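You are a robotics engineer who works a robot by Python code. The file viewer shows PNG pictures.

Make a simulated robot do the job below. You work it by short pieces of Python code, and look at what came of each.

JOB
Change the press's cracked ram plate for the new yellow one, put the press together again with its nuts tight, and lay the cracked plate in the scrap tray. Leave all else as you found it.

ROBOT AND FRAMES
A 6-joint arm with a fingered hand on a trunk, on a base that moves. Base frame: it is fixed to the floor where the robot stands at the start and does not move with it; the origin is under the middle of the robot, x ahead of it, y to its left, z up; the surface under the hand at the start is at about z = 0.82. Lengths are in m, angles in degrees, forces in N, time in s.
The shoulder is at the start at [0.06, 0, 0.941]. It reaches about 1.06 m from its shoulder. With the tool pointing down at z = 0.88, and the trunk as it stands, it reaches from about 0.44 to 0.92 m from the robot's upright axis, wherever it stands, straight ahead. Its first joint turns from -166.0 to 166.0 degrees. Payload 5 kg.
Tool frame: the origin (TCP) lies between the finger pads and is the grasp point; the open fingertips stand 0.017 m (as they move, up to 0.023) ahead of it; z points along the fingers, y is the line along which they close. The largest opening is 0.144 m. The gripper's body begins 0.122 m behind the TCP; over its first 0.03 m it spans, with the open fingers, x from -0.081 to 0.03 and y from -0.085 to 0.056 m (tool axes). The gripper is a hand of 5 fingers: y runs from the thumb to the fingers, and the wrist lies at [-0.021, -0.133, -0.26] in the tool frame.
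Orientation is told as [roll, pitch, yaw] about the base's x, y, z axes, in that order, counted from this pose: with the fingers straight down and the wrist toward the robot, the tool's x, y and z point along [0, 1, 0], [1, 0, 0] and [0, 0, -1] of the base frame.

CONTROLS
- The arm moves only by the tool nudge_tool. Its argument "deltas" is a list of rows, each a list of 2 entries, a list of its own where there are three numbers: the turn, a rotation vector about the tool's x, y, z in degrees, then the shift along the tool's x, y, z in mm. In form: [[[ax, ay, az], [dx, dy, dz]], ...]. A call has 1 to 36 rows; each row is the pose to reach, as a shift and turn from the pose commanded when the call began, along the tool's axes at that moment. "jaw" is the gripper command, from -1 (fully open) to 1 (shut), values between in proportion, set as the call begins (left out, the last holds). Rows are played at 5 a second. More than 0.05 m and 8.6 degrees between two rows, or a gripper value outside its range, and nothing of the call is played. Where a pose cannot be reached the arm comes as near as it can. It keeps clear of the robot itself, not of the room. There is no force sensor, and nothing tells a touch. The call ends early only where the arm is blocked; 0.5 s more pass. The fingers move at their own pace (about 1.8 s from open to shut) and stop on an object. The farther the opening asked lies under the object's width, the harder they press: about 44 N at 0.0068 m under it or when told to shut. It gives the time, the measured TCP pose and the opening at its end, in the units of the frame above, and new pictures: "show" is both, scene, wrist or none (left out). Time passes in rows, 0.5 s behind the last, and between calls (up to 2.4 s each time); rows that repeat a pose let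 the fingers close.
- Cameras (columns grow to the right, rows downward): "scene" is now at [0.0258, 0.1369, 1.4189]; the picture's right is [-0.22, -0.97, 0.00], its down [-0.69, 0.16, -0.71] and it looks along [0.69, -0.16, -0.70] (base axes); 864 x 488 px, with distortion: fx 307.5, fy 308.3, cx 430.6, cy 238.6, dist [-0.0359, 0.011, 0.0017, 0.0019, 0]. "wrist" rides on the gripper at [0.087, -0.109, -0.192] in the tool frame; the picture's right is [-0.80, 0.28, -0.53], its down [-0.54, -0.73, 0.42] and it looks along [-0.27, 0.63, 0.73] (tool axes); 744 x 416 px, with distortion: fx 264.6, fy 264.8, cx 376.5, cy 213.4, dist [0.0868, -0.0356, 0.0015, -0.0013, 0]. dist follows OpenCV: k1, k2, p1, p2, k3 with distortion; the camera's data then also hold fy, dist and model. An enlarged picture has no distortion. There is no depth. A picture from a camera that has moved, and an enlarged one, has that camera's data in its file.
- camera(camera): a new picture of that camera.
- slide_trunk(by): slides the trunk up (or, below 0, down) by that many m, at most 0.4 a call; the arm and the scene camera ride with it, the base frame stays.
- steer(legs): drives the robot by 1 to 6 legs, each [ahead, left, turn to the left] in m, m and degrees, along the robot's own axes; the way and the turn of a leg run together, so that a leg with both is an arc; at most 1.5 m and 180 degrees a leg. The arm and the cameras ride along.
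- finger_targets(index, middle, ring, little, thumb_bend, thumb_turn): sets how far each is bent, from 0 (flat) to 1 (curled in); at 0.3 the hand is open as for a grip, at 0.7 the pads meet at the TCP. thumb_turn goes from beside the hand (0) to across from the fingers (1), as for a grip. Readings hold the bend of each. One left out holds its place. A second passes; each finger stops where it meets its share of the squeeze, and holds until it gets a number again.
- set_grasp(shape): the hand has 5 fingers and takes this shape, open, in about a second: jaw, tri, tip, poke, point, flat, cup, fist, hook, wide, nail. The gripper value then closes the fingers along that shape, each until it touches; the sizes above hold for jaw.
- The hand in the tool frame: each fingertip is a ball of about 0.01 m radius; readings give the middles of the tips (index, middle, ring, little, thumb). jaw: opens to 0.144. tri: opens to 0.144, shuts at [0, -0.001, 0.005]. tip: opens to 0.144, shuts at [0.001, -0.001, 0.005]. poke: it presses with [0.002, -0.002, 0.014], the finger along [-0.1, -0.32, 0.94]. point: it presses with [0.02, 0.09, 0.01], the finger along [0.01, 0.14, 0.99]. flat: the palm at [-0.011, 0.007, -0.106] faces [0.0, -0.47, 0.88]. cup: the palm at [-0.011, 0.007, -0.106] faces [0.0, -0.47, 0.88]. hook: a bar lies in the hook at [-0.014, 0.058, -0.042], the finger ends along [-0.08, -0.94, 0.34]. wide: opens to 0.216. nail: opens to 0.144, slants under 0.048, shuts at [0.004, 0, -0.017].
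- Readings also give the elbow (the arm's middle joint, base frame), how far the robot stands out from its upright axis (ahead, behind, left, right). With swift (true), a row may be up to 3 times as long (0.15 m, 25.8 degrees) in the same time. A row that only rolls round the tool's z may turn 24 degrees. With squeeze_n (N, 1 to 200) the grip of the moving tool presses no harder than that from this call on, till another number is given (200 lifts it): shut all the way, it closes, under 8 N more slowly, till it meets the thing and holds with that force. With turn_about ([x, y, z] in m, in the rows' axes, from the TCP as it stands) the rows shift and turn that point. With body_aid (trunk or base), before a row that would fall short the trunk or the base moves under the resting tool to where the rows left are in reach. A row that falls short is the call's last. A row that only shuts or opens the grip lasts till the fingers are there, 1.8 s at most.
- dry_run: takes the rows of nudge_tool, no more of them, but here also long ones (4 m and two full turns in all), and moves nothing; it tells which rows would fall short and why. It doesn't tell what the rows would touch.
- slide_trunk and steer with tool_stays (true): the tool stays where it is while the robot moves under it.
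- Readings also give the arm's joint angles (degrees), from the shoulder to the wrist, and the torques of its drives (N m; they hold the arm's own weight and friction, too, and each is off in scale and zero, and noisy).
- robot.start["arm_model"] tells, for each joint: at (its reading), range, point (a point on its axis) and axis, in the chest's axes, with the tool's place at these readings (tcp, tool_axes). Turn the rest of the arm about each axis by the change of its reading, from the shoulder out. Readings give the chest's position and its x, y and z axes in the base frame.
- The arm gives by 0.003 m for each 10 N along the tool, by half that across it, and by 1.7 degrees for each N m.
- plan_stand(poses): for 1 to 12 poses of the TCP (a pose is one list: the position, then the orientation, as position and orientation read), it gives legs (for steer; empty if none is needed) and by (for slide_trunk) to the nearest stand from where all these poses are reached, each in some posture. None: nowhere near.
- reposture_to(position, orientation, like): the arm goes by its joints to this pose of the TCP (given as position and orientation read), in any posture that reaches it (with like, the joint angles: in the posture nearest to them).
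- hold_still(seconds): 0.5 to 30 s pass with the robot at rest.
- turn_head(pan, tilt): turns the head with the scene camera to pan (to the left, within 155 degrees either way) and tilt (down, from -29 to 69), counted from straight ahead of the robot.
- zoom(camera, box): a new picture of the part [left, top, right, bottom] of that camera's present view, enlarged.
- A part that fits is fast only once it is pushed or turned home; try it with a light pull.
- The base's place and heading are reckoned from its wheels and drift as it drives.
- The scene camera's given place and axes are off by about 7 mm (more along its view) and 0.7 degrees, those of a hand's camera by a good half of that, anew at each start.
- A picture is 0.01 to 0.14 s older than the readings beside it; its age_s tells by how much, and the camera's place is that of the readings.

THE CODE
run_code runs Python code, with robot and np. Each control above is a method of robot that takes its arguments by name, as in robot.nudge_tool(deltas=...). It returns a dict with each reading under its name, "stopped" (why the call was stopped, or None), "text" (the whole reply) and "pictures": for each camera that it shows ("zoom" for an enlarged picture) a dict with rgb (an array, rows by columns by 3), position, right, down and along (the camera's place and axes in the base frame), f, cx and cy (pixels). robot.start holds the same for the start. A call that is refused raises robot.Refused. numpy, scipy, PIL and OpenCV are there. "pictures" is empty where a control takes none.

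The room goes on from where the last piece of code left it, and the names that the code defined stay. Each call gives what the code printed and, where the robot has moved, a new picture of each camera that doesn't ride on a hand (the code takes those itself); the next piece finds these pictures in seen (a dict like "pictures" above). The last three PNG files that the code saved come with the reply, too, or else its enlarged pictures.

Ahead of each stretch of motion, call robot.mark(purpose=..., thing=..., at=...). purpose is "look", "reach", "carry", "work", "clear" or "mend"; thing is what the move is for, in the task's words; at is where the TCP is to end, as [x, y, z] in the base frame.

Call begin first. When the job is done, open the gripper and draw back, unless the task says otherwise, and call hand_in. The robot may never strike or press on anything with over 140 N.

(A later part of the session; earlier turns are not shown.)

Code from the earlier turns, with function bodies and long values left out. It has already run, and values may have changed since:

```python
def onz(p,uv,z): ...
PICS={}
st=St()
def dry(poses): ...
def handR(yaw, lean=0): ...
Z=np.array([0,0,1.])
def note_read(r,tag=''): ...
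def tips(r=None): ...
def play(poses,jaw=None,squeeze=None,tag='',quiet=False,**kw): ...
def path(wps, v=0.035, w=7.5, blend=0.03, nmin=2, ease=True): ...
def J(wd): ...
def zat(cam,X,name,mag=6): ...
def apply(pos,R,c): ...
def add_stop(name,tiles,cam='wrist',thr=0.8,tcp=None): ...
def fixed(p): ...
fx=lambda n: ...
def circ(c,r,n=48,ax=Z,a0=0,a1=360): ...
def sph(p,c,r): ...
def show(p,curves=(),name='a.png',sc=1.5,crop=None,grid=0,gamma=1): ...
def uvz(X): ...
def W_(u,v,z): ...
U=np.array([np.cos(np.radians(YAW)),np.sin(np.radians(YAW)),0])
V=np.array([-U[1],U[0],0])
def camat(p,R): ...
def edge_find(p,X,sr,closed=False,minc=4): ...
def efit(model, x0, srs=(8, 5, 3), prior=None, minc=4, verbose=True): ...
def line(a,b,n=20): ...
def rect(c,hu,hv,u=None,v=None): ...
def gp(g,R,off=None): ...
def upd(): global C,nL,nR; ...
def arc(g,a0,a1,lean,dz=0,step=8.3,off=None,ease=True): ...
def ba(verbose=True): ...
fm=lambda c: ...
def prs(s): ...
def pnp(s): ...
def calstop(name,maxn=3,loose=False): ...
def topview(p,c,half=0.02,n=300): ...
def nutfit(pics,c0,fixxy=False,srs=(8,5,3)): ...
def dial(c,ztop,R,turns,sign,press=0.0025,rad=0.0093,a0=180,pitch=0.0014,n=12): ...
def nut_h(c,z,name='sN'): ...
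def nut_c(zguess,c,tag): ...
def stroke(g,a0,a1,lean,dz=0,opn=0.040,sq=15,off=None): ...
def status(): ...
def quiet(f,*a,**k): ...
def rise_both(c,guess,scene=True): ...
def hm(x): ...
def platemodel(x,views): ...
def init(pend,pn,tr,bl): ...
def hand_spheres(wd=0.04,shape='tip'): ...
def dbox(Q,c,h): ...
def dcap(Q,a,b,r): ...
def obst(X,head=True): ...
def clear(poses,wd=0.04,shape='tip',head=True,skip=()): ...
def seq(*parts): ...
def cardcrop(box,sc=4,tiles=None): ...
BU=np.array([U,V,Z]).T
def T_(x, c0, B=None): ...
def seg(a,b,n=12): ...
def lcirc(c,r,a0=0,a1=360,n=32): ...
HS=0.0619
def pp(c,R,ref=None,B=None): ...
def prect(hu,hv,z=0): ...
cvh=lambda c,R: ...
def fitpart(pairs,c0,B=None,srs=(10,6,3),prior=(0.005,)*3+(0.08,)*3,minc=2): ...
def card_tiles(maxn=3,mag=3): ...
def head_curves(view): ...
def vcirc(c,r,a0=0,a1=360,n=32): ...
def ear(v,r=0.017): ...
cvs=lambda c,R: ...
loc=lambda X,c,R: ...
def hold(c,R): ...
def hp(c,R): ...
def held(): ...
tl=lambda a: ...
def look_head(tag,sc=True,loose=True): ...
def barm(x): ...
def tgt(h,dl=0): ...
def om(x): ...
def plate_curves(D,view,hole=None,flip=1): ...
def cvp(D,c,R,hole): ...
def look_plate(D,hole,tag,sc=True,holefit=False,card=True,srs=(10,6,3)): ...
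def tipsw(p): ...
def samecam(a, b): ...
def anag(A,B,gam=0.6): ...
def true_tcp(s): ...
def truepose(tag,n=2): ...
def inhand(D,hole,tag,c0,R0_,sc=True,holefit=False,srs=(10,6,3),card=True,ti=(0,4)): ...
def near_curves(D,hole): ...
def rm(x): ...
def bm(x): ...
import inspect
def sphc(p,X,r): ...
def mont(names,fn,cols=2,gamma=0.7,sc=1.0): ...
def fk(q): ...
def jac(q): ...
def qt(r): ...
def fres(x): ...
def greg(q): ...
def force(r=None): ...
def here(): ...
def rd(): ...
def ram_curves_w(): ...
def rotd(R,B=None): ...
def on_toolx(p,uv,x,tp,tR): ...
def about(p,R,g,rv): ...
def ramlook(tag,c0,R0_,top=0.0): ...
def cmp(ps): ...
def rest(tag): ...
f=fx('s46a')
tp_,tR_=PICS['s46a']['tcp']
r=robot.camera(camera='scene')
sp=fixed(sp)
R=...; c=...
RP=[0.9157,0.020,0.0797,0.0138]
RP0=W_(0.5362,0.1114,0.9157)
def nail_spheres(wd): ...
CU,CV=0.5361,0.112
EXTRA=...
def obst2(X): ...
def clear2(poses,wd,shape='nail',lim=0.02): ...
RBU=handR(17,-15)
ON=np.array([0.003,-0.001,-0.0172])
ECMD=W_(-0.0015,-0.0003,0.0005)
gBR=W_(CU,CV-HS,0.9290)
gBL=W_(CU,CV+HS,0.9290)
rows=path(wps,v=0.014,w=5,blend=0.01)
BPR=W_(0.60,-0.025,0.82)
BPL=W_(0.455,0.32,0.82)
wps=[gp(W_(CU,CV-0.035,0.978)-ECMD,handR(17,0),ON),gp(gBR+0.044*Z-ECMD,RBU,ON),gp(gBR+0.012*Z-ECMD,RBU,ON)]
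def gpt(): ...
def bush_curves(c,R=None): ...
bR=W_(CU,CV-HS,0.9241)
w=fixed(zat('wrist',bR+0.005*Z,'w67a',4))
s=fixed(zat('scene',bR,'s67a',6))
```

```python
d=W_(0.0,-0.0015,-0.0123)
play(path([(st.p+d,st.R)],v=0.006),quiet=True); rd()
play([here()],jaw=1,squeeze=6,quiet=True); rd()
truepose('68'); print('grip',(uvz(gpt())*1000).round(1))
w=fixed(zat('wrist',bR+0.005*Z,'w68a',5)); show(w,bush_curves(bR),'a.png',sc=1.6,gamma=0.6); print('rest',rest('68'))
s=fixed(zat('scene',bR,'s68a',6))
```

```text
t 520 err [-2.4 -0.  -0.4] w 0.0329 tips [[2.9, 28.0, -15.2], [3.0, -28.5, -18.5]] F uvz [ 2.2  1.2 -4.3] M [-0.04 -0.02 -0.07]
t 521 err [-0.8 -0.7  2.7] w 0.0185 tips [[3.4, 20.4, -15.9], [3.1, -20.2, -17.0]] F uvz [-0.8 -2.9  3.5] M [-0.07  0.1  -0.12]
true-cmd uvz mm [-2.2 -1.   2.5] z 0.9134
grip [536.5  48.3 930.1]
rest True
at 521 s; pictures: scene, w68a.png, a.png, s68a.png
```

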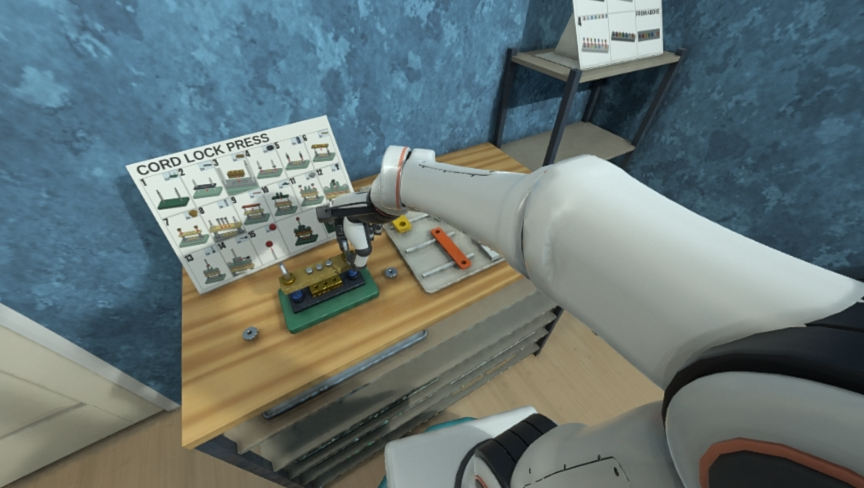

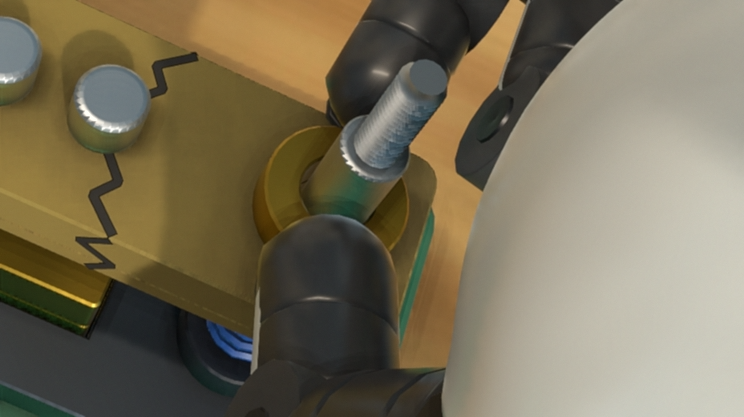

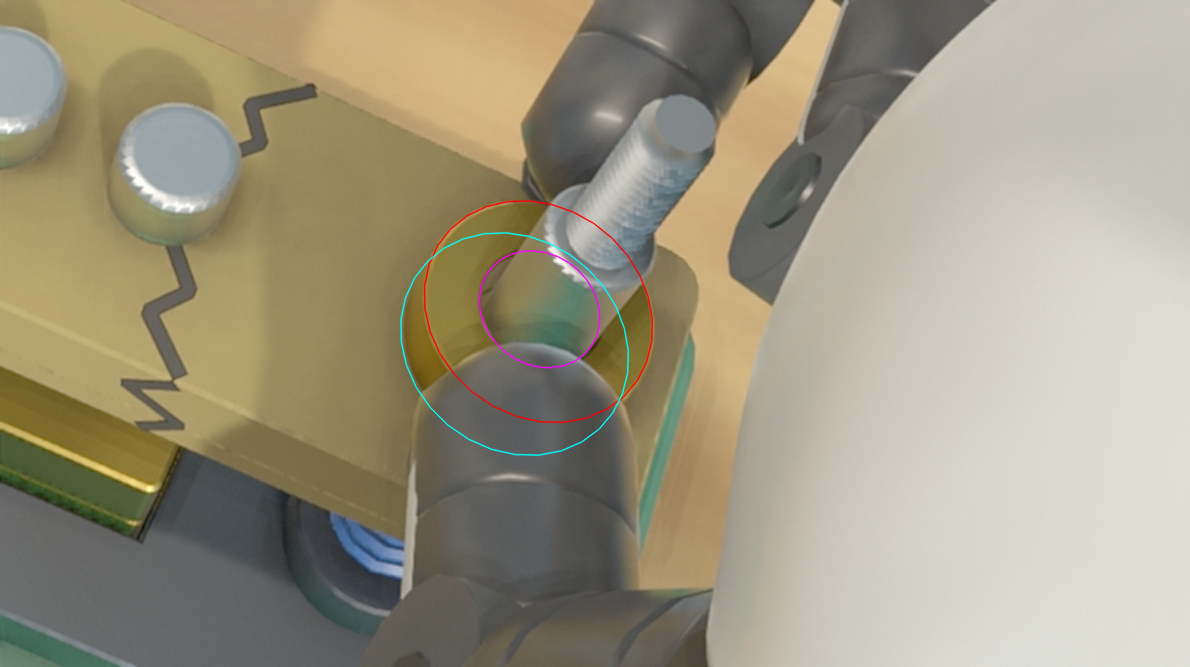

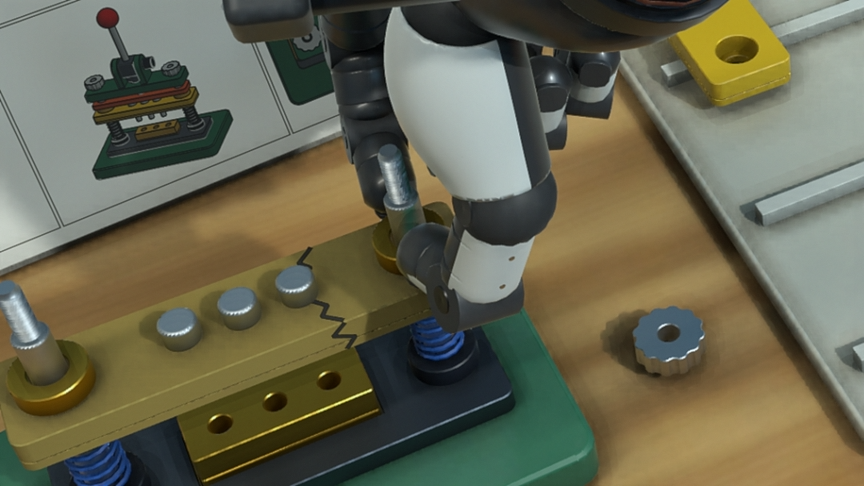

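```python
robot.mark(purpose='carry',thing='right bushing',at=[float(x) for x in gp(BPR+0.0235*Z,RBU,ON)[0]])
play([(st.p+dz*Z,st.R) for dz in (0.001,0.002,0.0035,0.006,0.010,0.014)],quiet=True); rd()
truepose('69'); print('grip',(uvz(gpt())*1000).round(1))
w=fixed(zat('wrist',bR+0.018*Z,'w69a',5)); show(w,bush_curves(bR+0.012*Z),'a.png',sc=1.6,gamma=0.6); print('rest',rest('69'))
s=fixed(zat('scene',bR,'s69a',6))
```

```text
t 522 err [-2.4  0.3  0.5] w 0.0103 tips [[4.0, 13.4, -17.4], [4.4, -15.7, -18.1]] F uvz [-0.6 -0.4  0.4] M [-0.07  0.13 -0.11]
true-cmd uvz mm [-1.8  0.2  1. ] z 0.9258
grip [535.6  50.1 944. ]
rest True
at 523 s; pictures: scene, w69a.png, a.png, s69a.png
```

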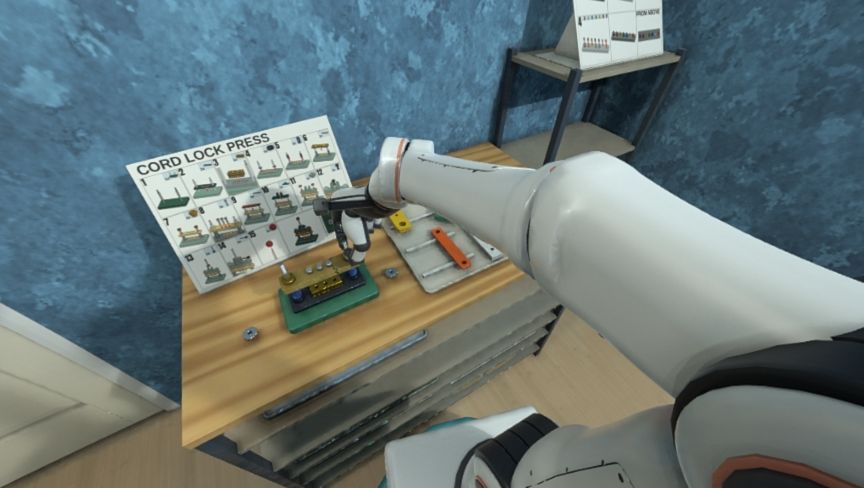

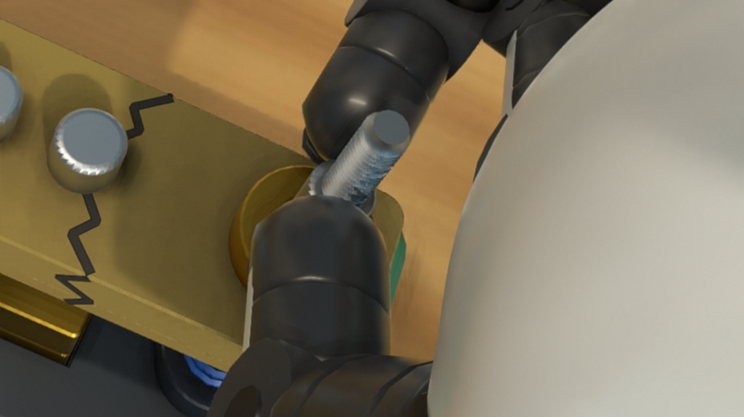

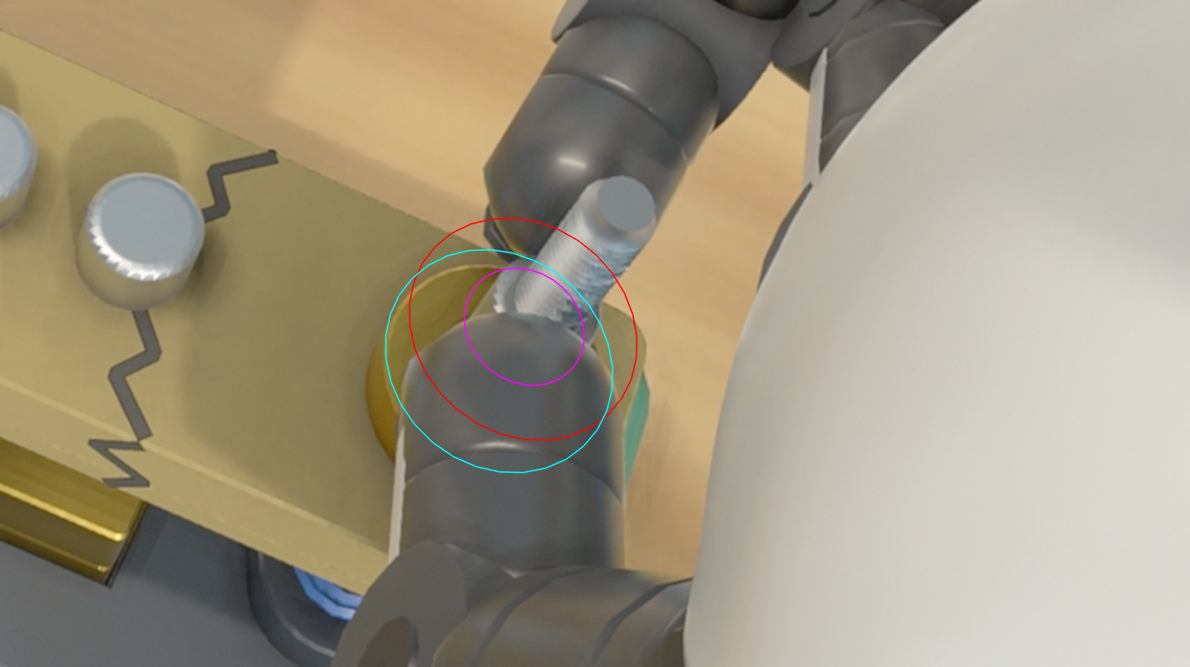

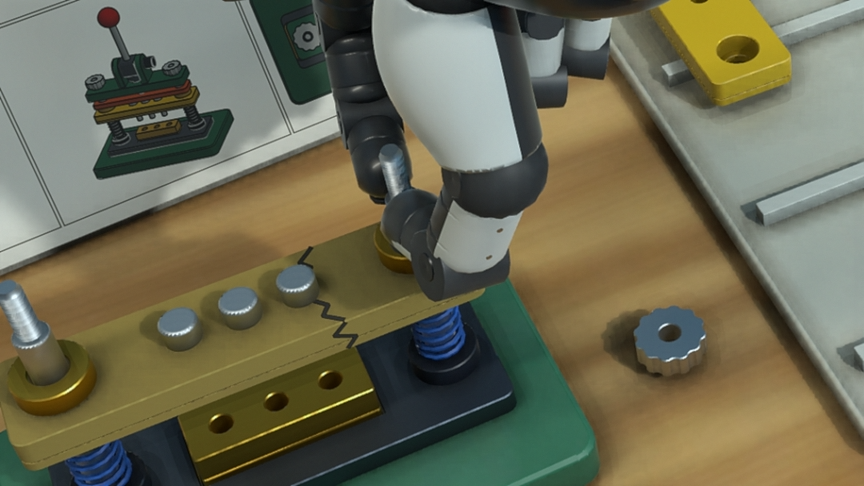

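```python
OTIP=np.array([0.0003,-0.0003,0.0049])
robot.mark(purpose='mend',thing='right bushing',at=[float(x) for x in gp(W_(CU,CV-HS,0.9227),RBU,OTIP)[0]])
r=robot.set_grasp(shape='tip'); note_read(r)
ECMD=W_(-0.0019,0.0,0.0008)
pl=gp(W_(CU+0.0003,CV-HS,0.9227)-ECMD,RBU,OTIP)
print((uvz(pl[0]-st.p)*1000).round(1),clear2([pl],0.031,'tip'))
play(path([pl],v=0.004)+[pl],jaw=J(0.031),quiet=True); rd()
truepose('70'); print('grip',(uvz(gpt())*1000).round(1),(np.array([uvz(t) for t in st.tp+tips()@st.tR.T])*1000).round(1)[[0,4]])
w=fixed(zat('wrist',bR+0.005*Z,'w70a',5)); show(w,bush_curves(bR),'a.png',sc=1.6,gamma=0.6); print('rest',rest('70'))
s=fixed(zat('scene',bR,'s70a',6))
```

```text
[-0.  -1.9  1.7] {'stack': (-5, 0), 'studR': (13, 0), 'postR': (5, 0)}
t 525 err [-0.6 -1.3  0.6] w 0.0712 tips [[0.2, 40.5, 6.3], [0.0, -49.5, 4.6]] F uvz [-0.4 -0.2 -1. ] M [-0.01 -0.06  0.01]
true-cmd uvz mm [-1.4 -0.9  0.9] z 0.9275
grip [532.7  49.1 922.2] [[577.7  49.4 921.5]
 [487.7  48.8 923. ]]
rest True
at 525 s; pictures: scene, w70a.png, a.png, s70a.png
```

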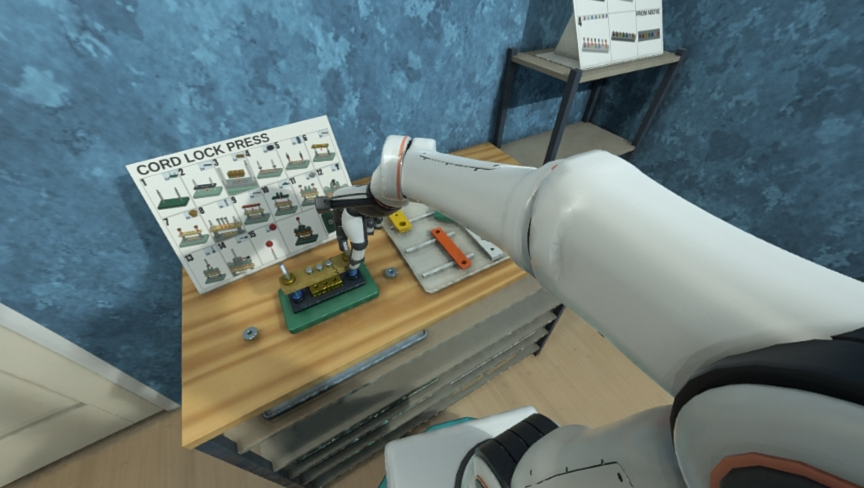

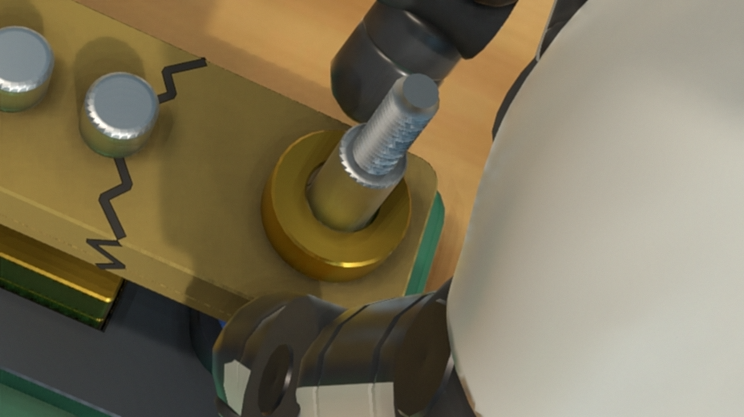

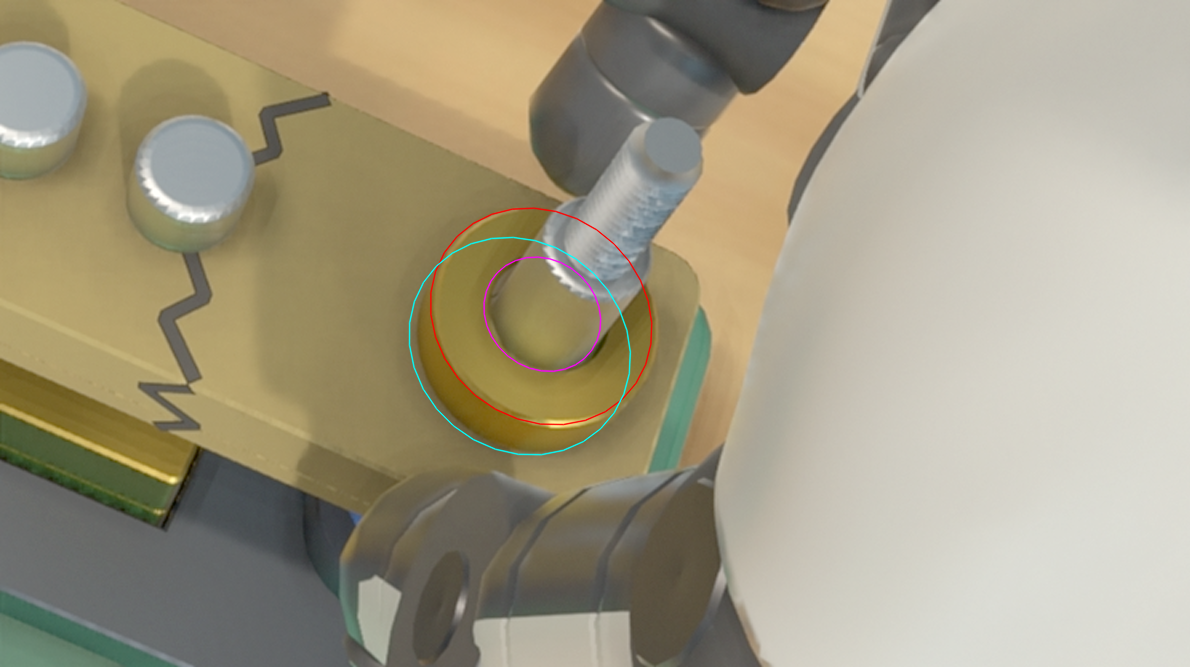

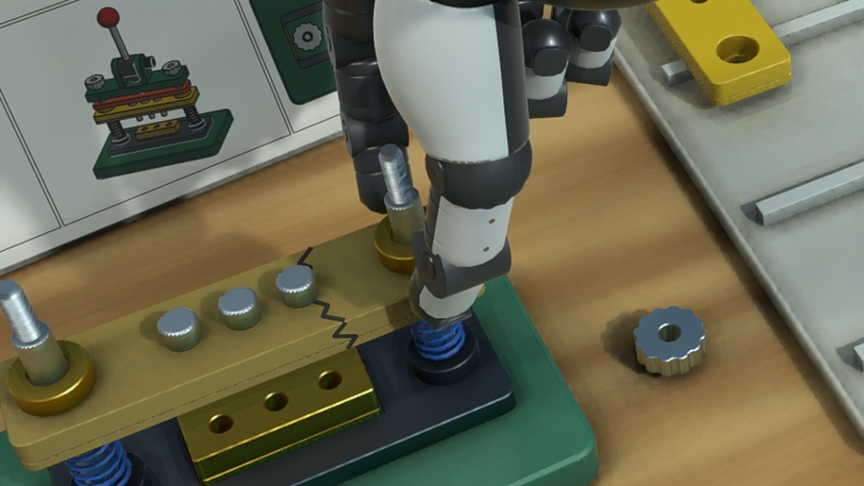

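```python
play([here()],jaw=1,squeeze=7,quiet=True); rd()
play([here()],jaw=1,squeeze=10,quiet=True); rd()
truepose('71'); print('grip',(uvz(gpt())*1000).round(1),(np.array([uvz(t) for t in st.tp+tips()@st.tR.T])*1000).round(1)[[0,4]])
w=fixed(zat('wrist',bR+0.005*Z,'w71a',5)); show(w,bush_curves(bR),'a.png',sc=1.6,gamma=0.6); print('rest',rest('71'))
s=fixed(zat('scene',bR,'s71a',6))
```

```text
t 527 err [-0.8 -1.1  1.9] w 0.0265 tips [[-0.2, 22.2, 5.2], [0.0, -24.6, 4.3]] F uvz [ 0.6 -0.   1.1] M [-0.12  0.11 -0.08]
t 528 err [-0.9 -1.2  1.8] w 0.0264 tips [[1.4, 19.8, 5.2], [0.5, -21.9, 3.5]] F uvz [-1.2 -0.9  2.9] M [-0.09  0.08 -0.11]
true-cmd uvz mm [-1.5 -1.1  1.9] z 0.9285
grip [536.   49.5 924.5] [[556.9  50.1 923.8]
 [515.2  48.9 925.2]]
rest True
at 527 s; pictures: scene, w71a.png, a.png, s71a.png
```

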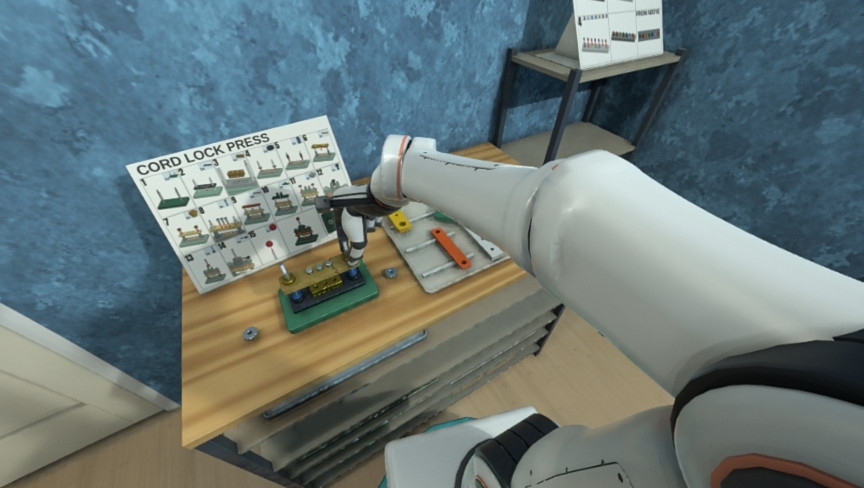

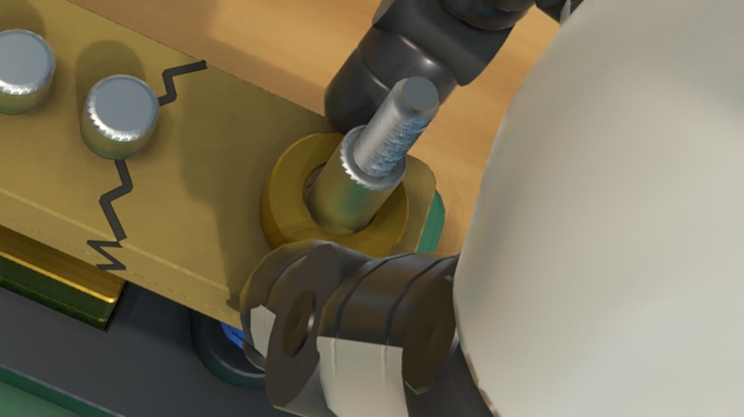

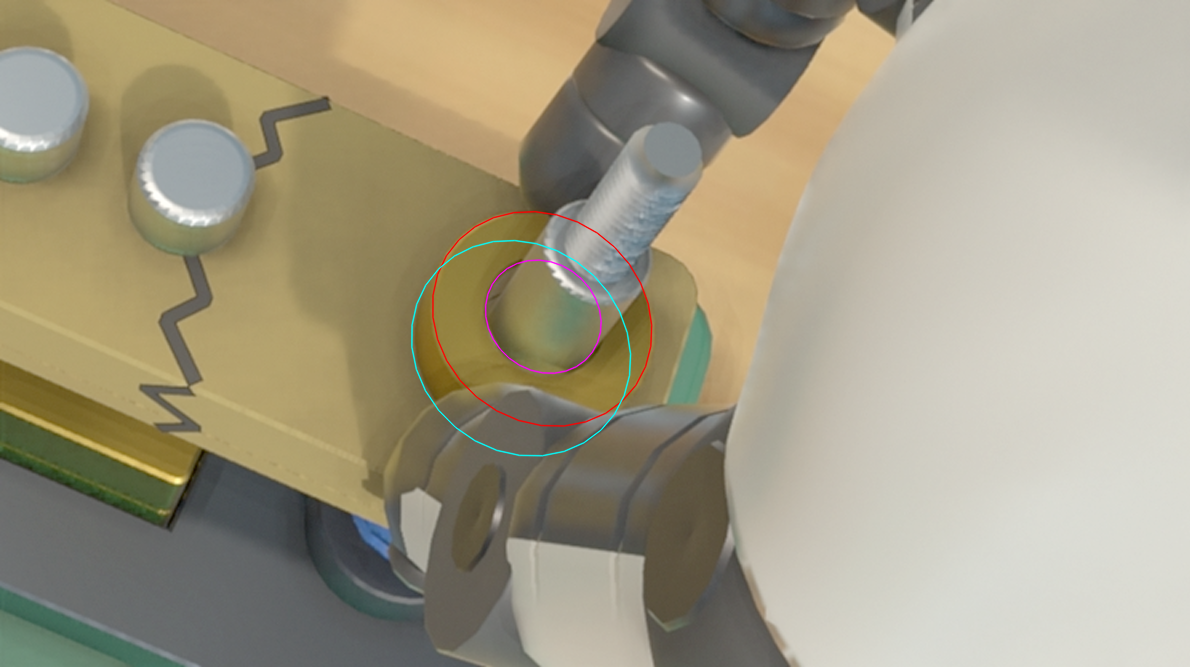

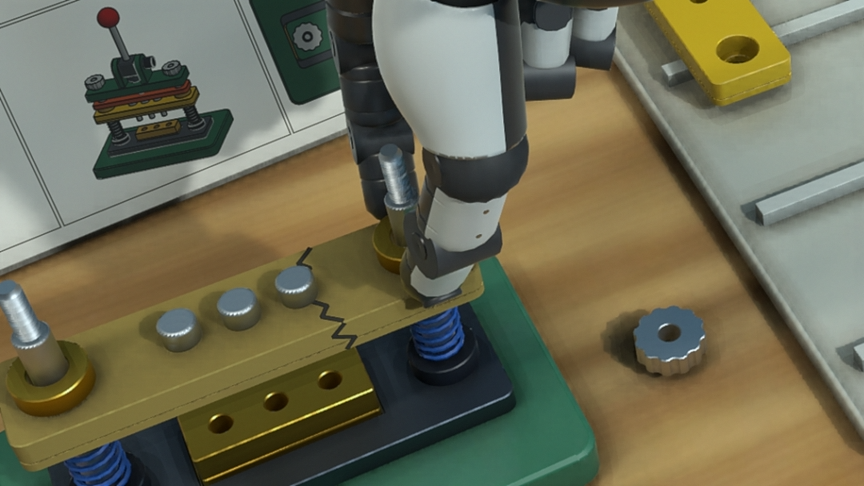

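```python
robot.mark(purpose='carry',thing='right bushing',at=[float(x) for x in gp(BPR+0.019*Z,RBU,OTIP)[0]])
play([(st.p+dz*Z,st.R) for dz in (0.001,0.0022,0.0036,0.0052,0.007)],quiet=True); rd()
truepose('72'); print('grip',(uvz(gpt())*1000).round(1),(np.array([uvz(t) for t in st.tp+tips()@st.tR.T])*1000).round(1)[[0,4]])
w=fixed(zat('wrist',bR+0.010*Z,'w72a',5)); show(w,bush_curves(bR+0.006*Z),'a.png',sc=1.6,gamma=0.6); print('rest',rest('72'))
s=fixed(zat('scene',bR,'s72a',6))
```

```text
t 529 err [-1.2  0.4  2.5] w 0.0239 tips [[1.9, 14.9, 3.7], [1.2, -17.1, 1.5]] F uvz [-1.4 -1.3  2. ] M [-0.03  0.07 -0.1 ]
true-cmd uvz mm [-1.6  0.1  2. ] z 0.9356
grip [535.9  50.9 933.4] [[551.9  51.5 932.5]
 [519.9  50.3 934.4]]
rest True
at 529 s; pictures: scene, w72a.png, a.png, s72a.png
```

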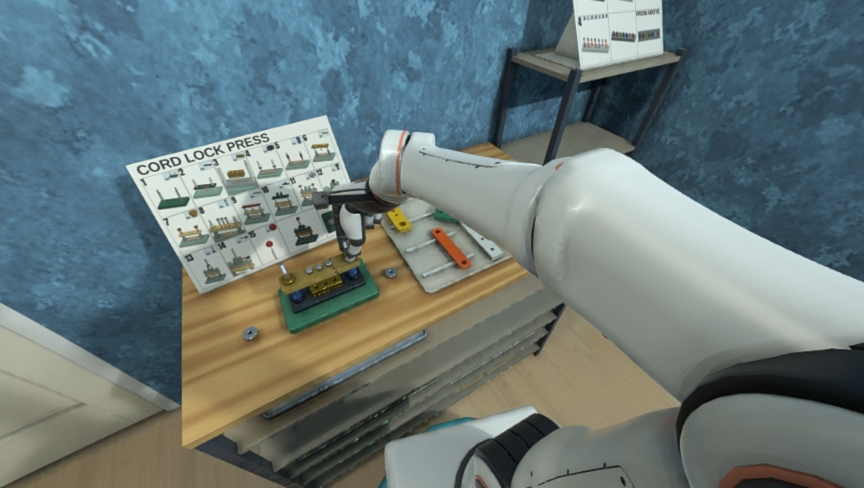

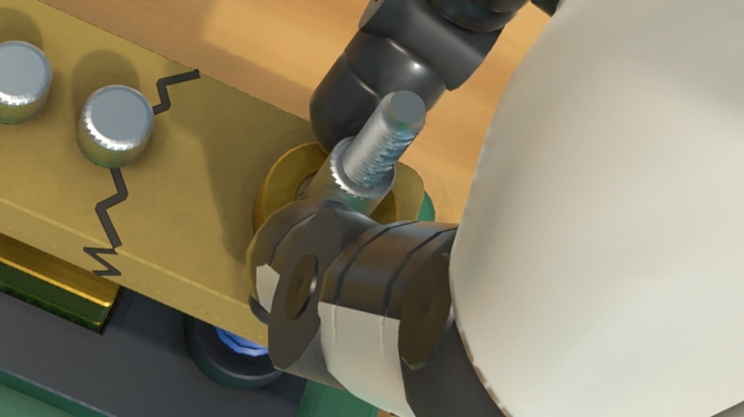

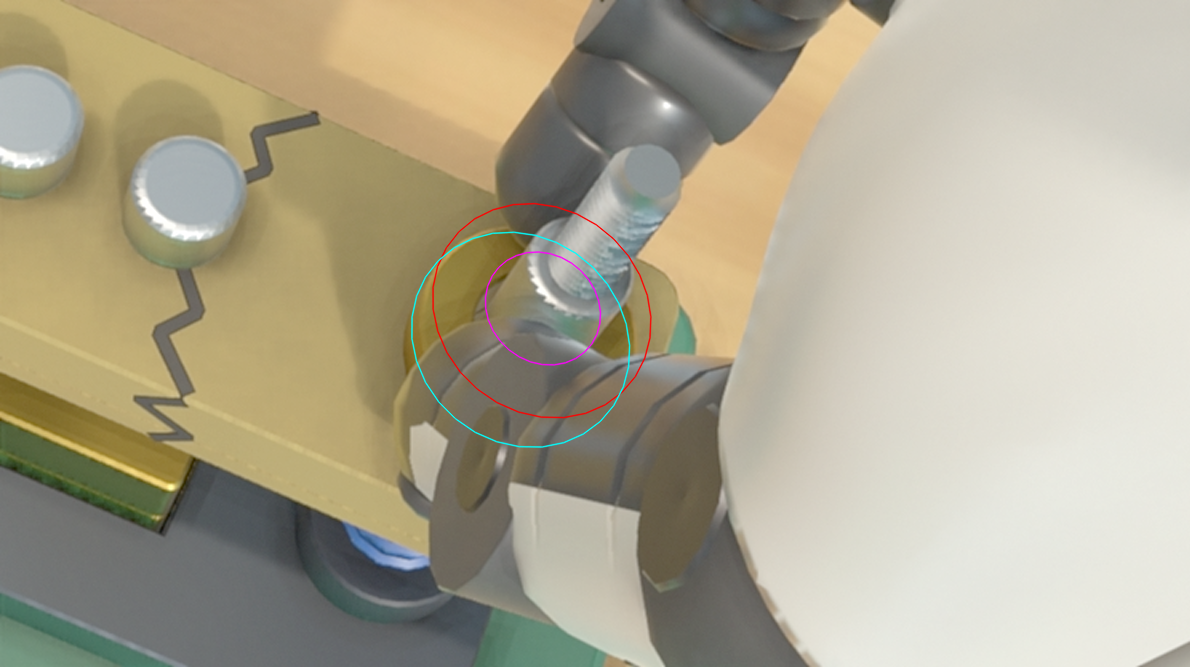

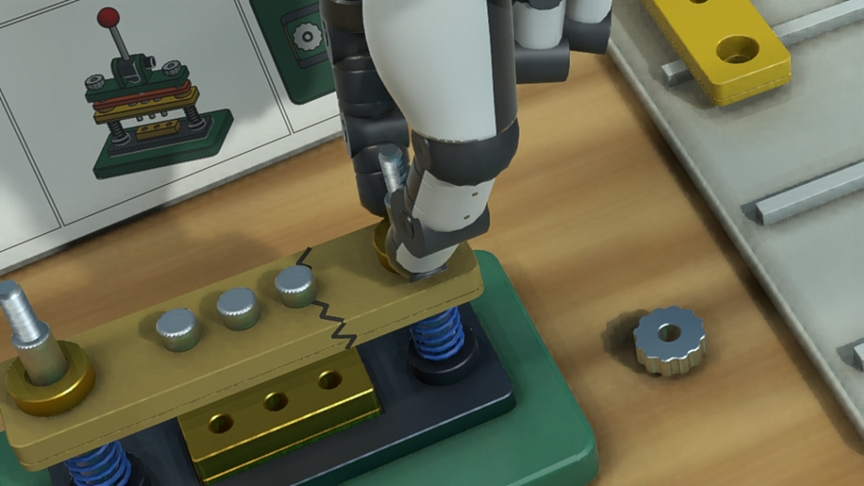

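```python
robot.mark(purpose='mend',thing='right bushing',at=[float(x) for x in st.p-0.0135*Z])
p1=st.p+W_(0.0002,-0.0002,-0.0135); g=p1+st.R@OTIP
pl=about(p1,st.R,g,-2.0*V)
play([here()]+path([pl],v=0.004),jaw=J(0.024),squeeze=12,quiet=True); rd()
def tipw(): return (np.array([uvz(t) for t in st.tp+tips()@st.tR.T])*1000).round(1)[[0,4]].tolist()
truepose('73'); print('tips',tipw())
w=fixed(zat('wrist',bR+0.005*Z,'w73a',5)); show(w,bush_curves(bR),'a.png',sc=1.6,gamma=0.6); print('rest',rest('73'))
s=fixed(zat('scene',bR,'s73a',6))
```

```text
t 531 err [-0.2 -3.7  7.9] w 0.0236 tips [[1.8, 21.6, 6.1], [0.0, -23.9, 3.9]] F uvz [-1.  -9.1 19.9] M [-0.21 -0.04 -0.16]
true-cmd uvz mm [-1.3 -3.8  7.8] z 0.9279
tips [[559.1, 47.7, 923.2], [513.6, 45.6, 923.3]]
rest False
at 536 s; pictures: scene, w73a.png, a.png, s73a.png
```

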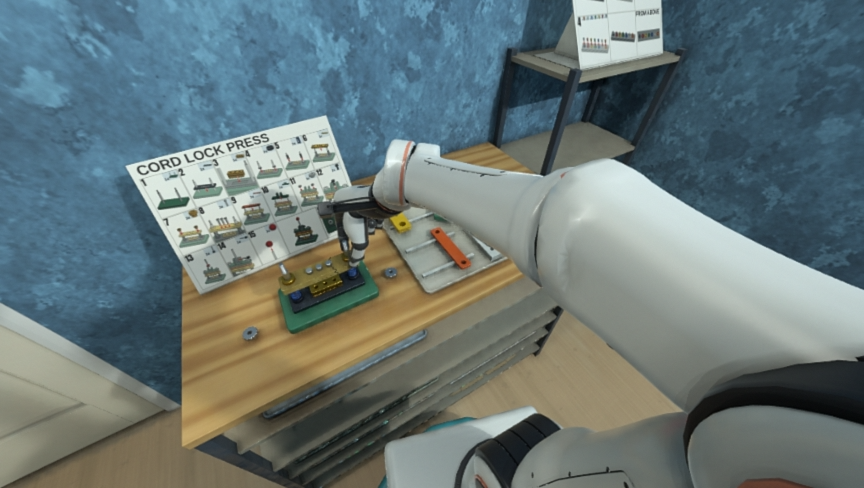

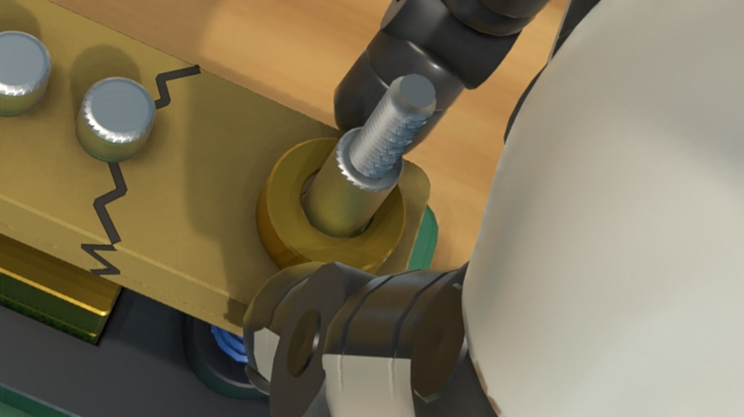

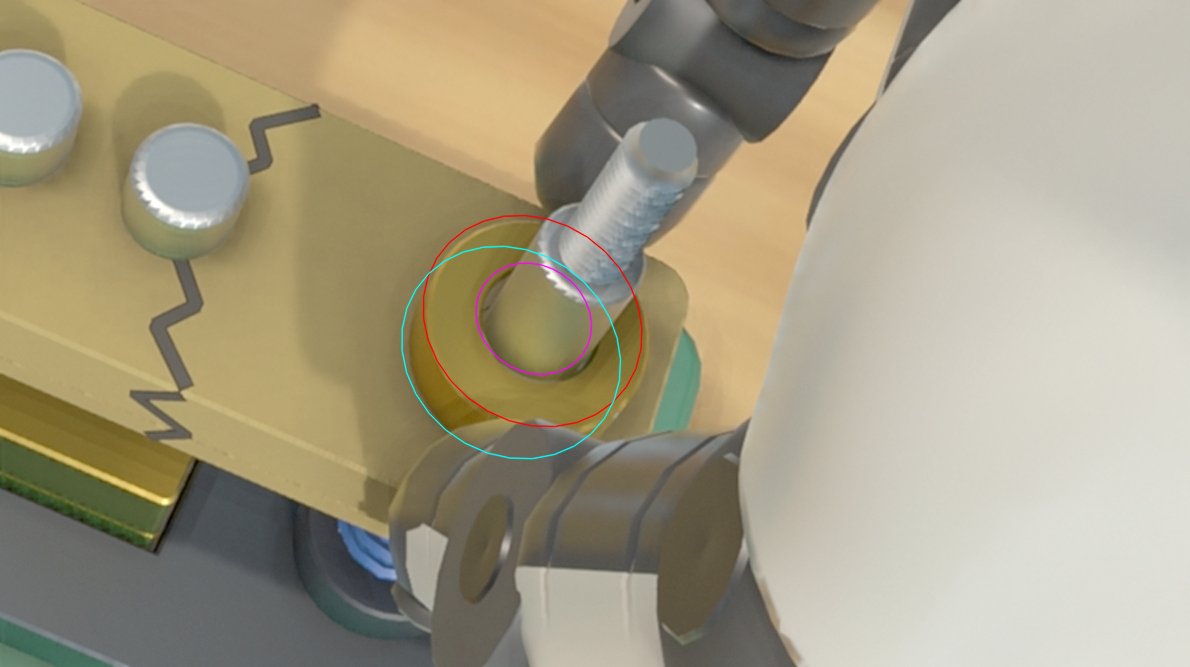

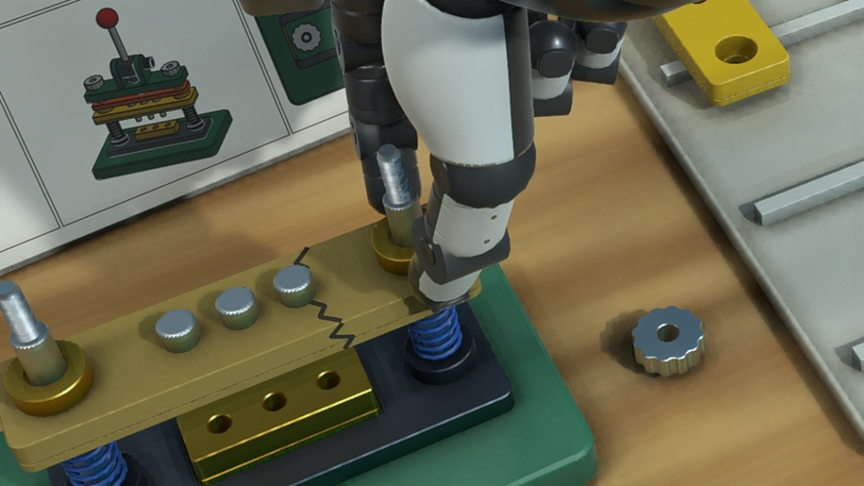

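```python
RN=handR(17,-3.5); ON=np.array([0.0033,-0.0005,-0.0170]); ECMD=W_(-0.0016,0.0,0.0006)
pA=gp(W_(CU,CV-HS-0.0008,0.946)-ECMD,RN,ON); pB=gp(W_(CU,CV-HS-0.0008,0.9315)-ECMD,RN,ON)
print(clear2([pA,pB],0.029))
robot.mark(purpose='mend',thing='right bushing',at=[float(x) for x in pB[0]])
play(path([pA],v=0.004,w=4),jaw=J(0.04),quiet=True); rd()
r=robot.set_grasp(shape='nail'); note_read(r)
play([here()]+path([pB],v=0.006),jaw=J(0.029),quiet=True); rd()
truepose('74'); print('tips',tipw())
w=fixed(zat('wrist',bR+0.008*Z,'w74a',5)); show(w,bush_curves(bR),'a.png',sc=1.6,gamma=0.6); print('rest',rest('74'))
s=fixed(zat('scene',bR,'s74a',6))
```

```text
{'stack': (13, 1), 'studR': (4, 1), 'postR': (12, 1)}
t 537 err [-0.8  0.5  0.3] w 0.0412 tips [[0.3, 29.9, 4.8], [-0.4, -30.4, 3.1]] F uvz [-0.   0.3 -0.4] M [-0.2  -0.05 -0.17]
t 542 err [-1.8  0.7  0.9] w 0.0278 tips [[3.1, 24.8, -15.7], [2.8, -25.9, -17.2]] F uvz [-0.5 -0.  -0.6] M [-0.15 -0.   -0.15]
true-cmd uvz mm [-3.3  0.6  0.3] z 0.914
tips [[559.7, 49.7, 929.9], [509.0, 49.5, 931.3]]
rest True
at 542 s; pictures: scene, w74a.png, a.png, s74a.png
```

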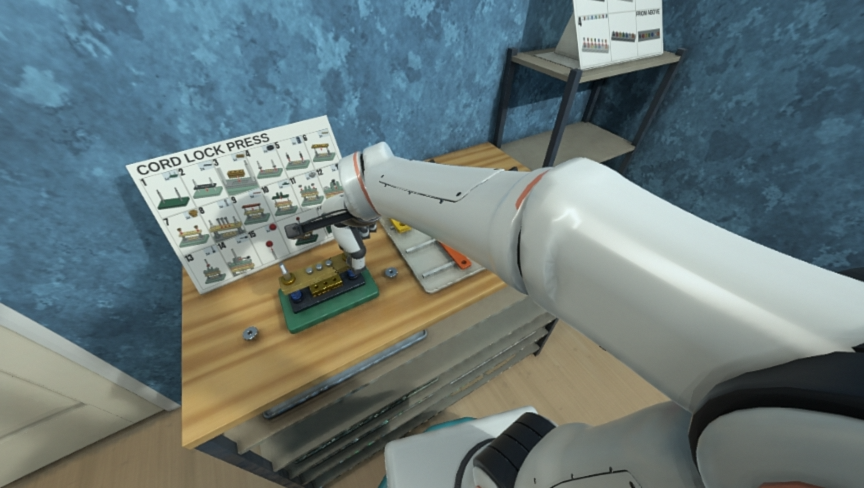

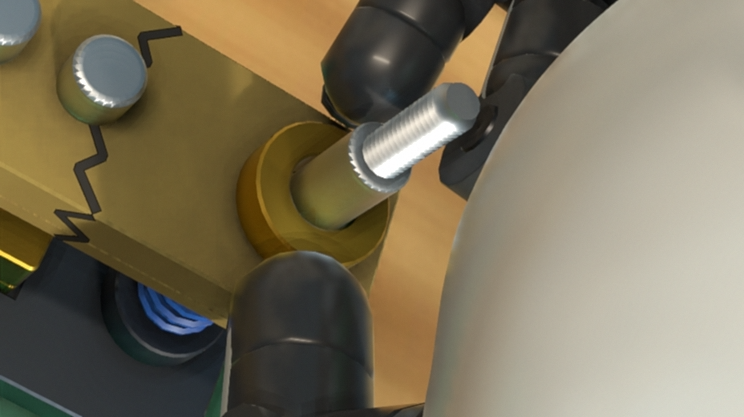

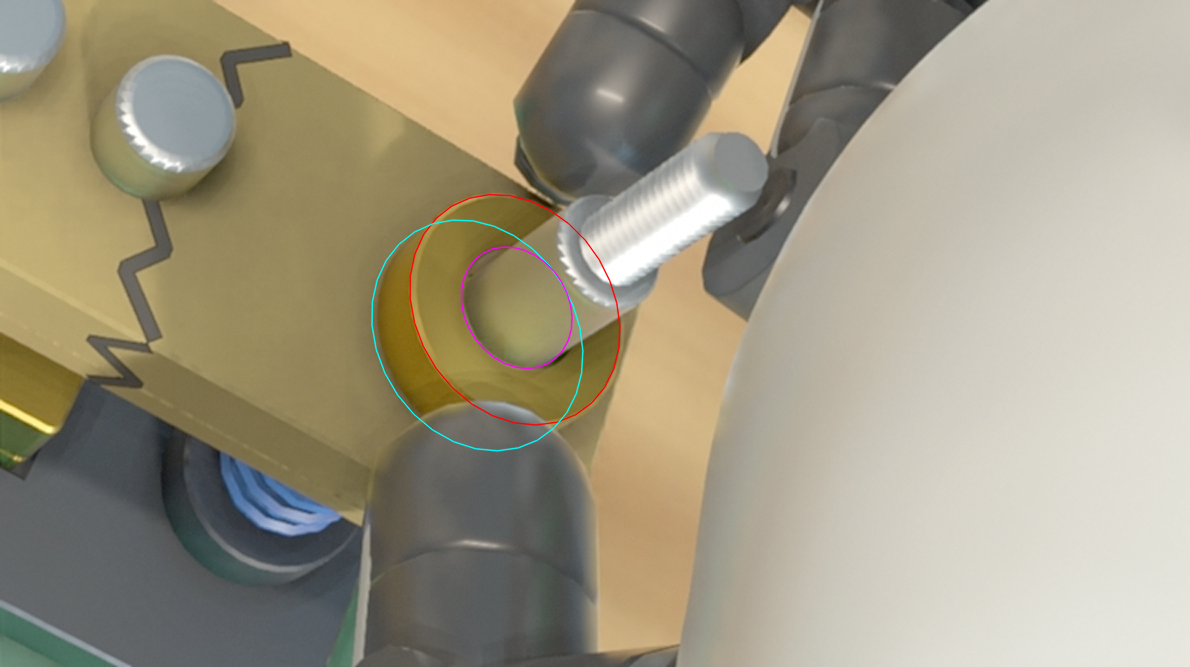

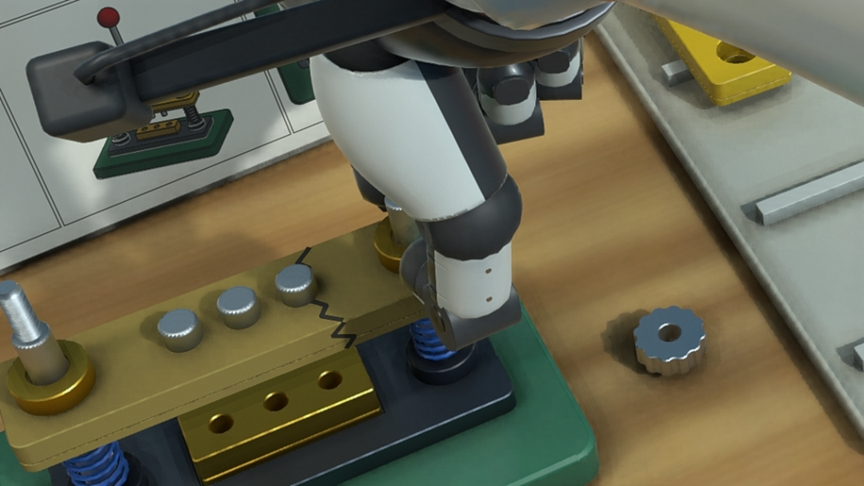

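```python
play([(st.p+W_(0.0012,0,-0.001),st.R),(st.p+W_(0.0013,0,-0.0022),st.R),(st.p+W_(0.0013,0,-0.0032),st.R)],quiet=True); rd()
play([here()],jaw=1,squeeze=6,quiet=True); rd()
truepose('75'); print('tips',tipw())
w=fixed(zat('wrist',bR+0.005*Z,'w75a',6)); show(w,bush_curves(bR),'a.png',sc=1.8,gamma=0.55); print('rest',rest('75'))
s=fixed(zat('scene',bR,'s75a',6)); show(s,bush_curves(bR),'b.png',sc=3,gamma=0.6,crop=(250,130,600,380))
```

```text
t 543 err [-4.2 -0.  -0.6] w 0.0278 tips [[3.1, 24.8, -15.7], [2.8, -25.9, -17.2]] F uvz [-0.  -0.5 -1.2] M [-0.04 -0.14 -0.08]
t 544 err [-1.  -0.4  2.8] w 0.0160 tips [[3.9, 17.1, -15.7], [2.9, -23.0, -17.8]] F uvz [ 7.4 -3.6  5.2] M [-0.07 -0.17 -0.09]
true-cmd uvz mm [-1.2 -1.1  3.6] z 0.9141
tips [[555.3, 48.8, 930.1], [515.2, 47.9, 931.9]]
rest False
at 549 s; pictures: scene, a.png, s75a.png, b.png
```

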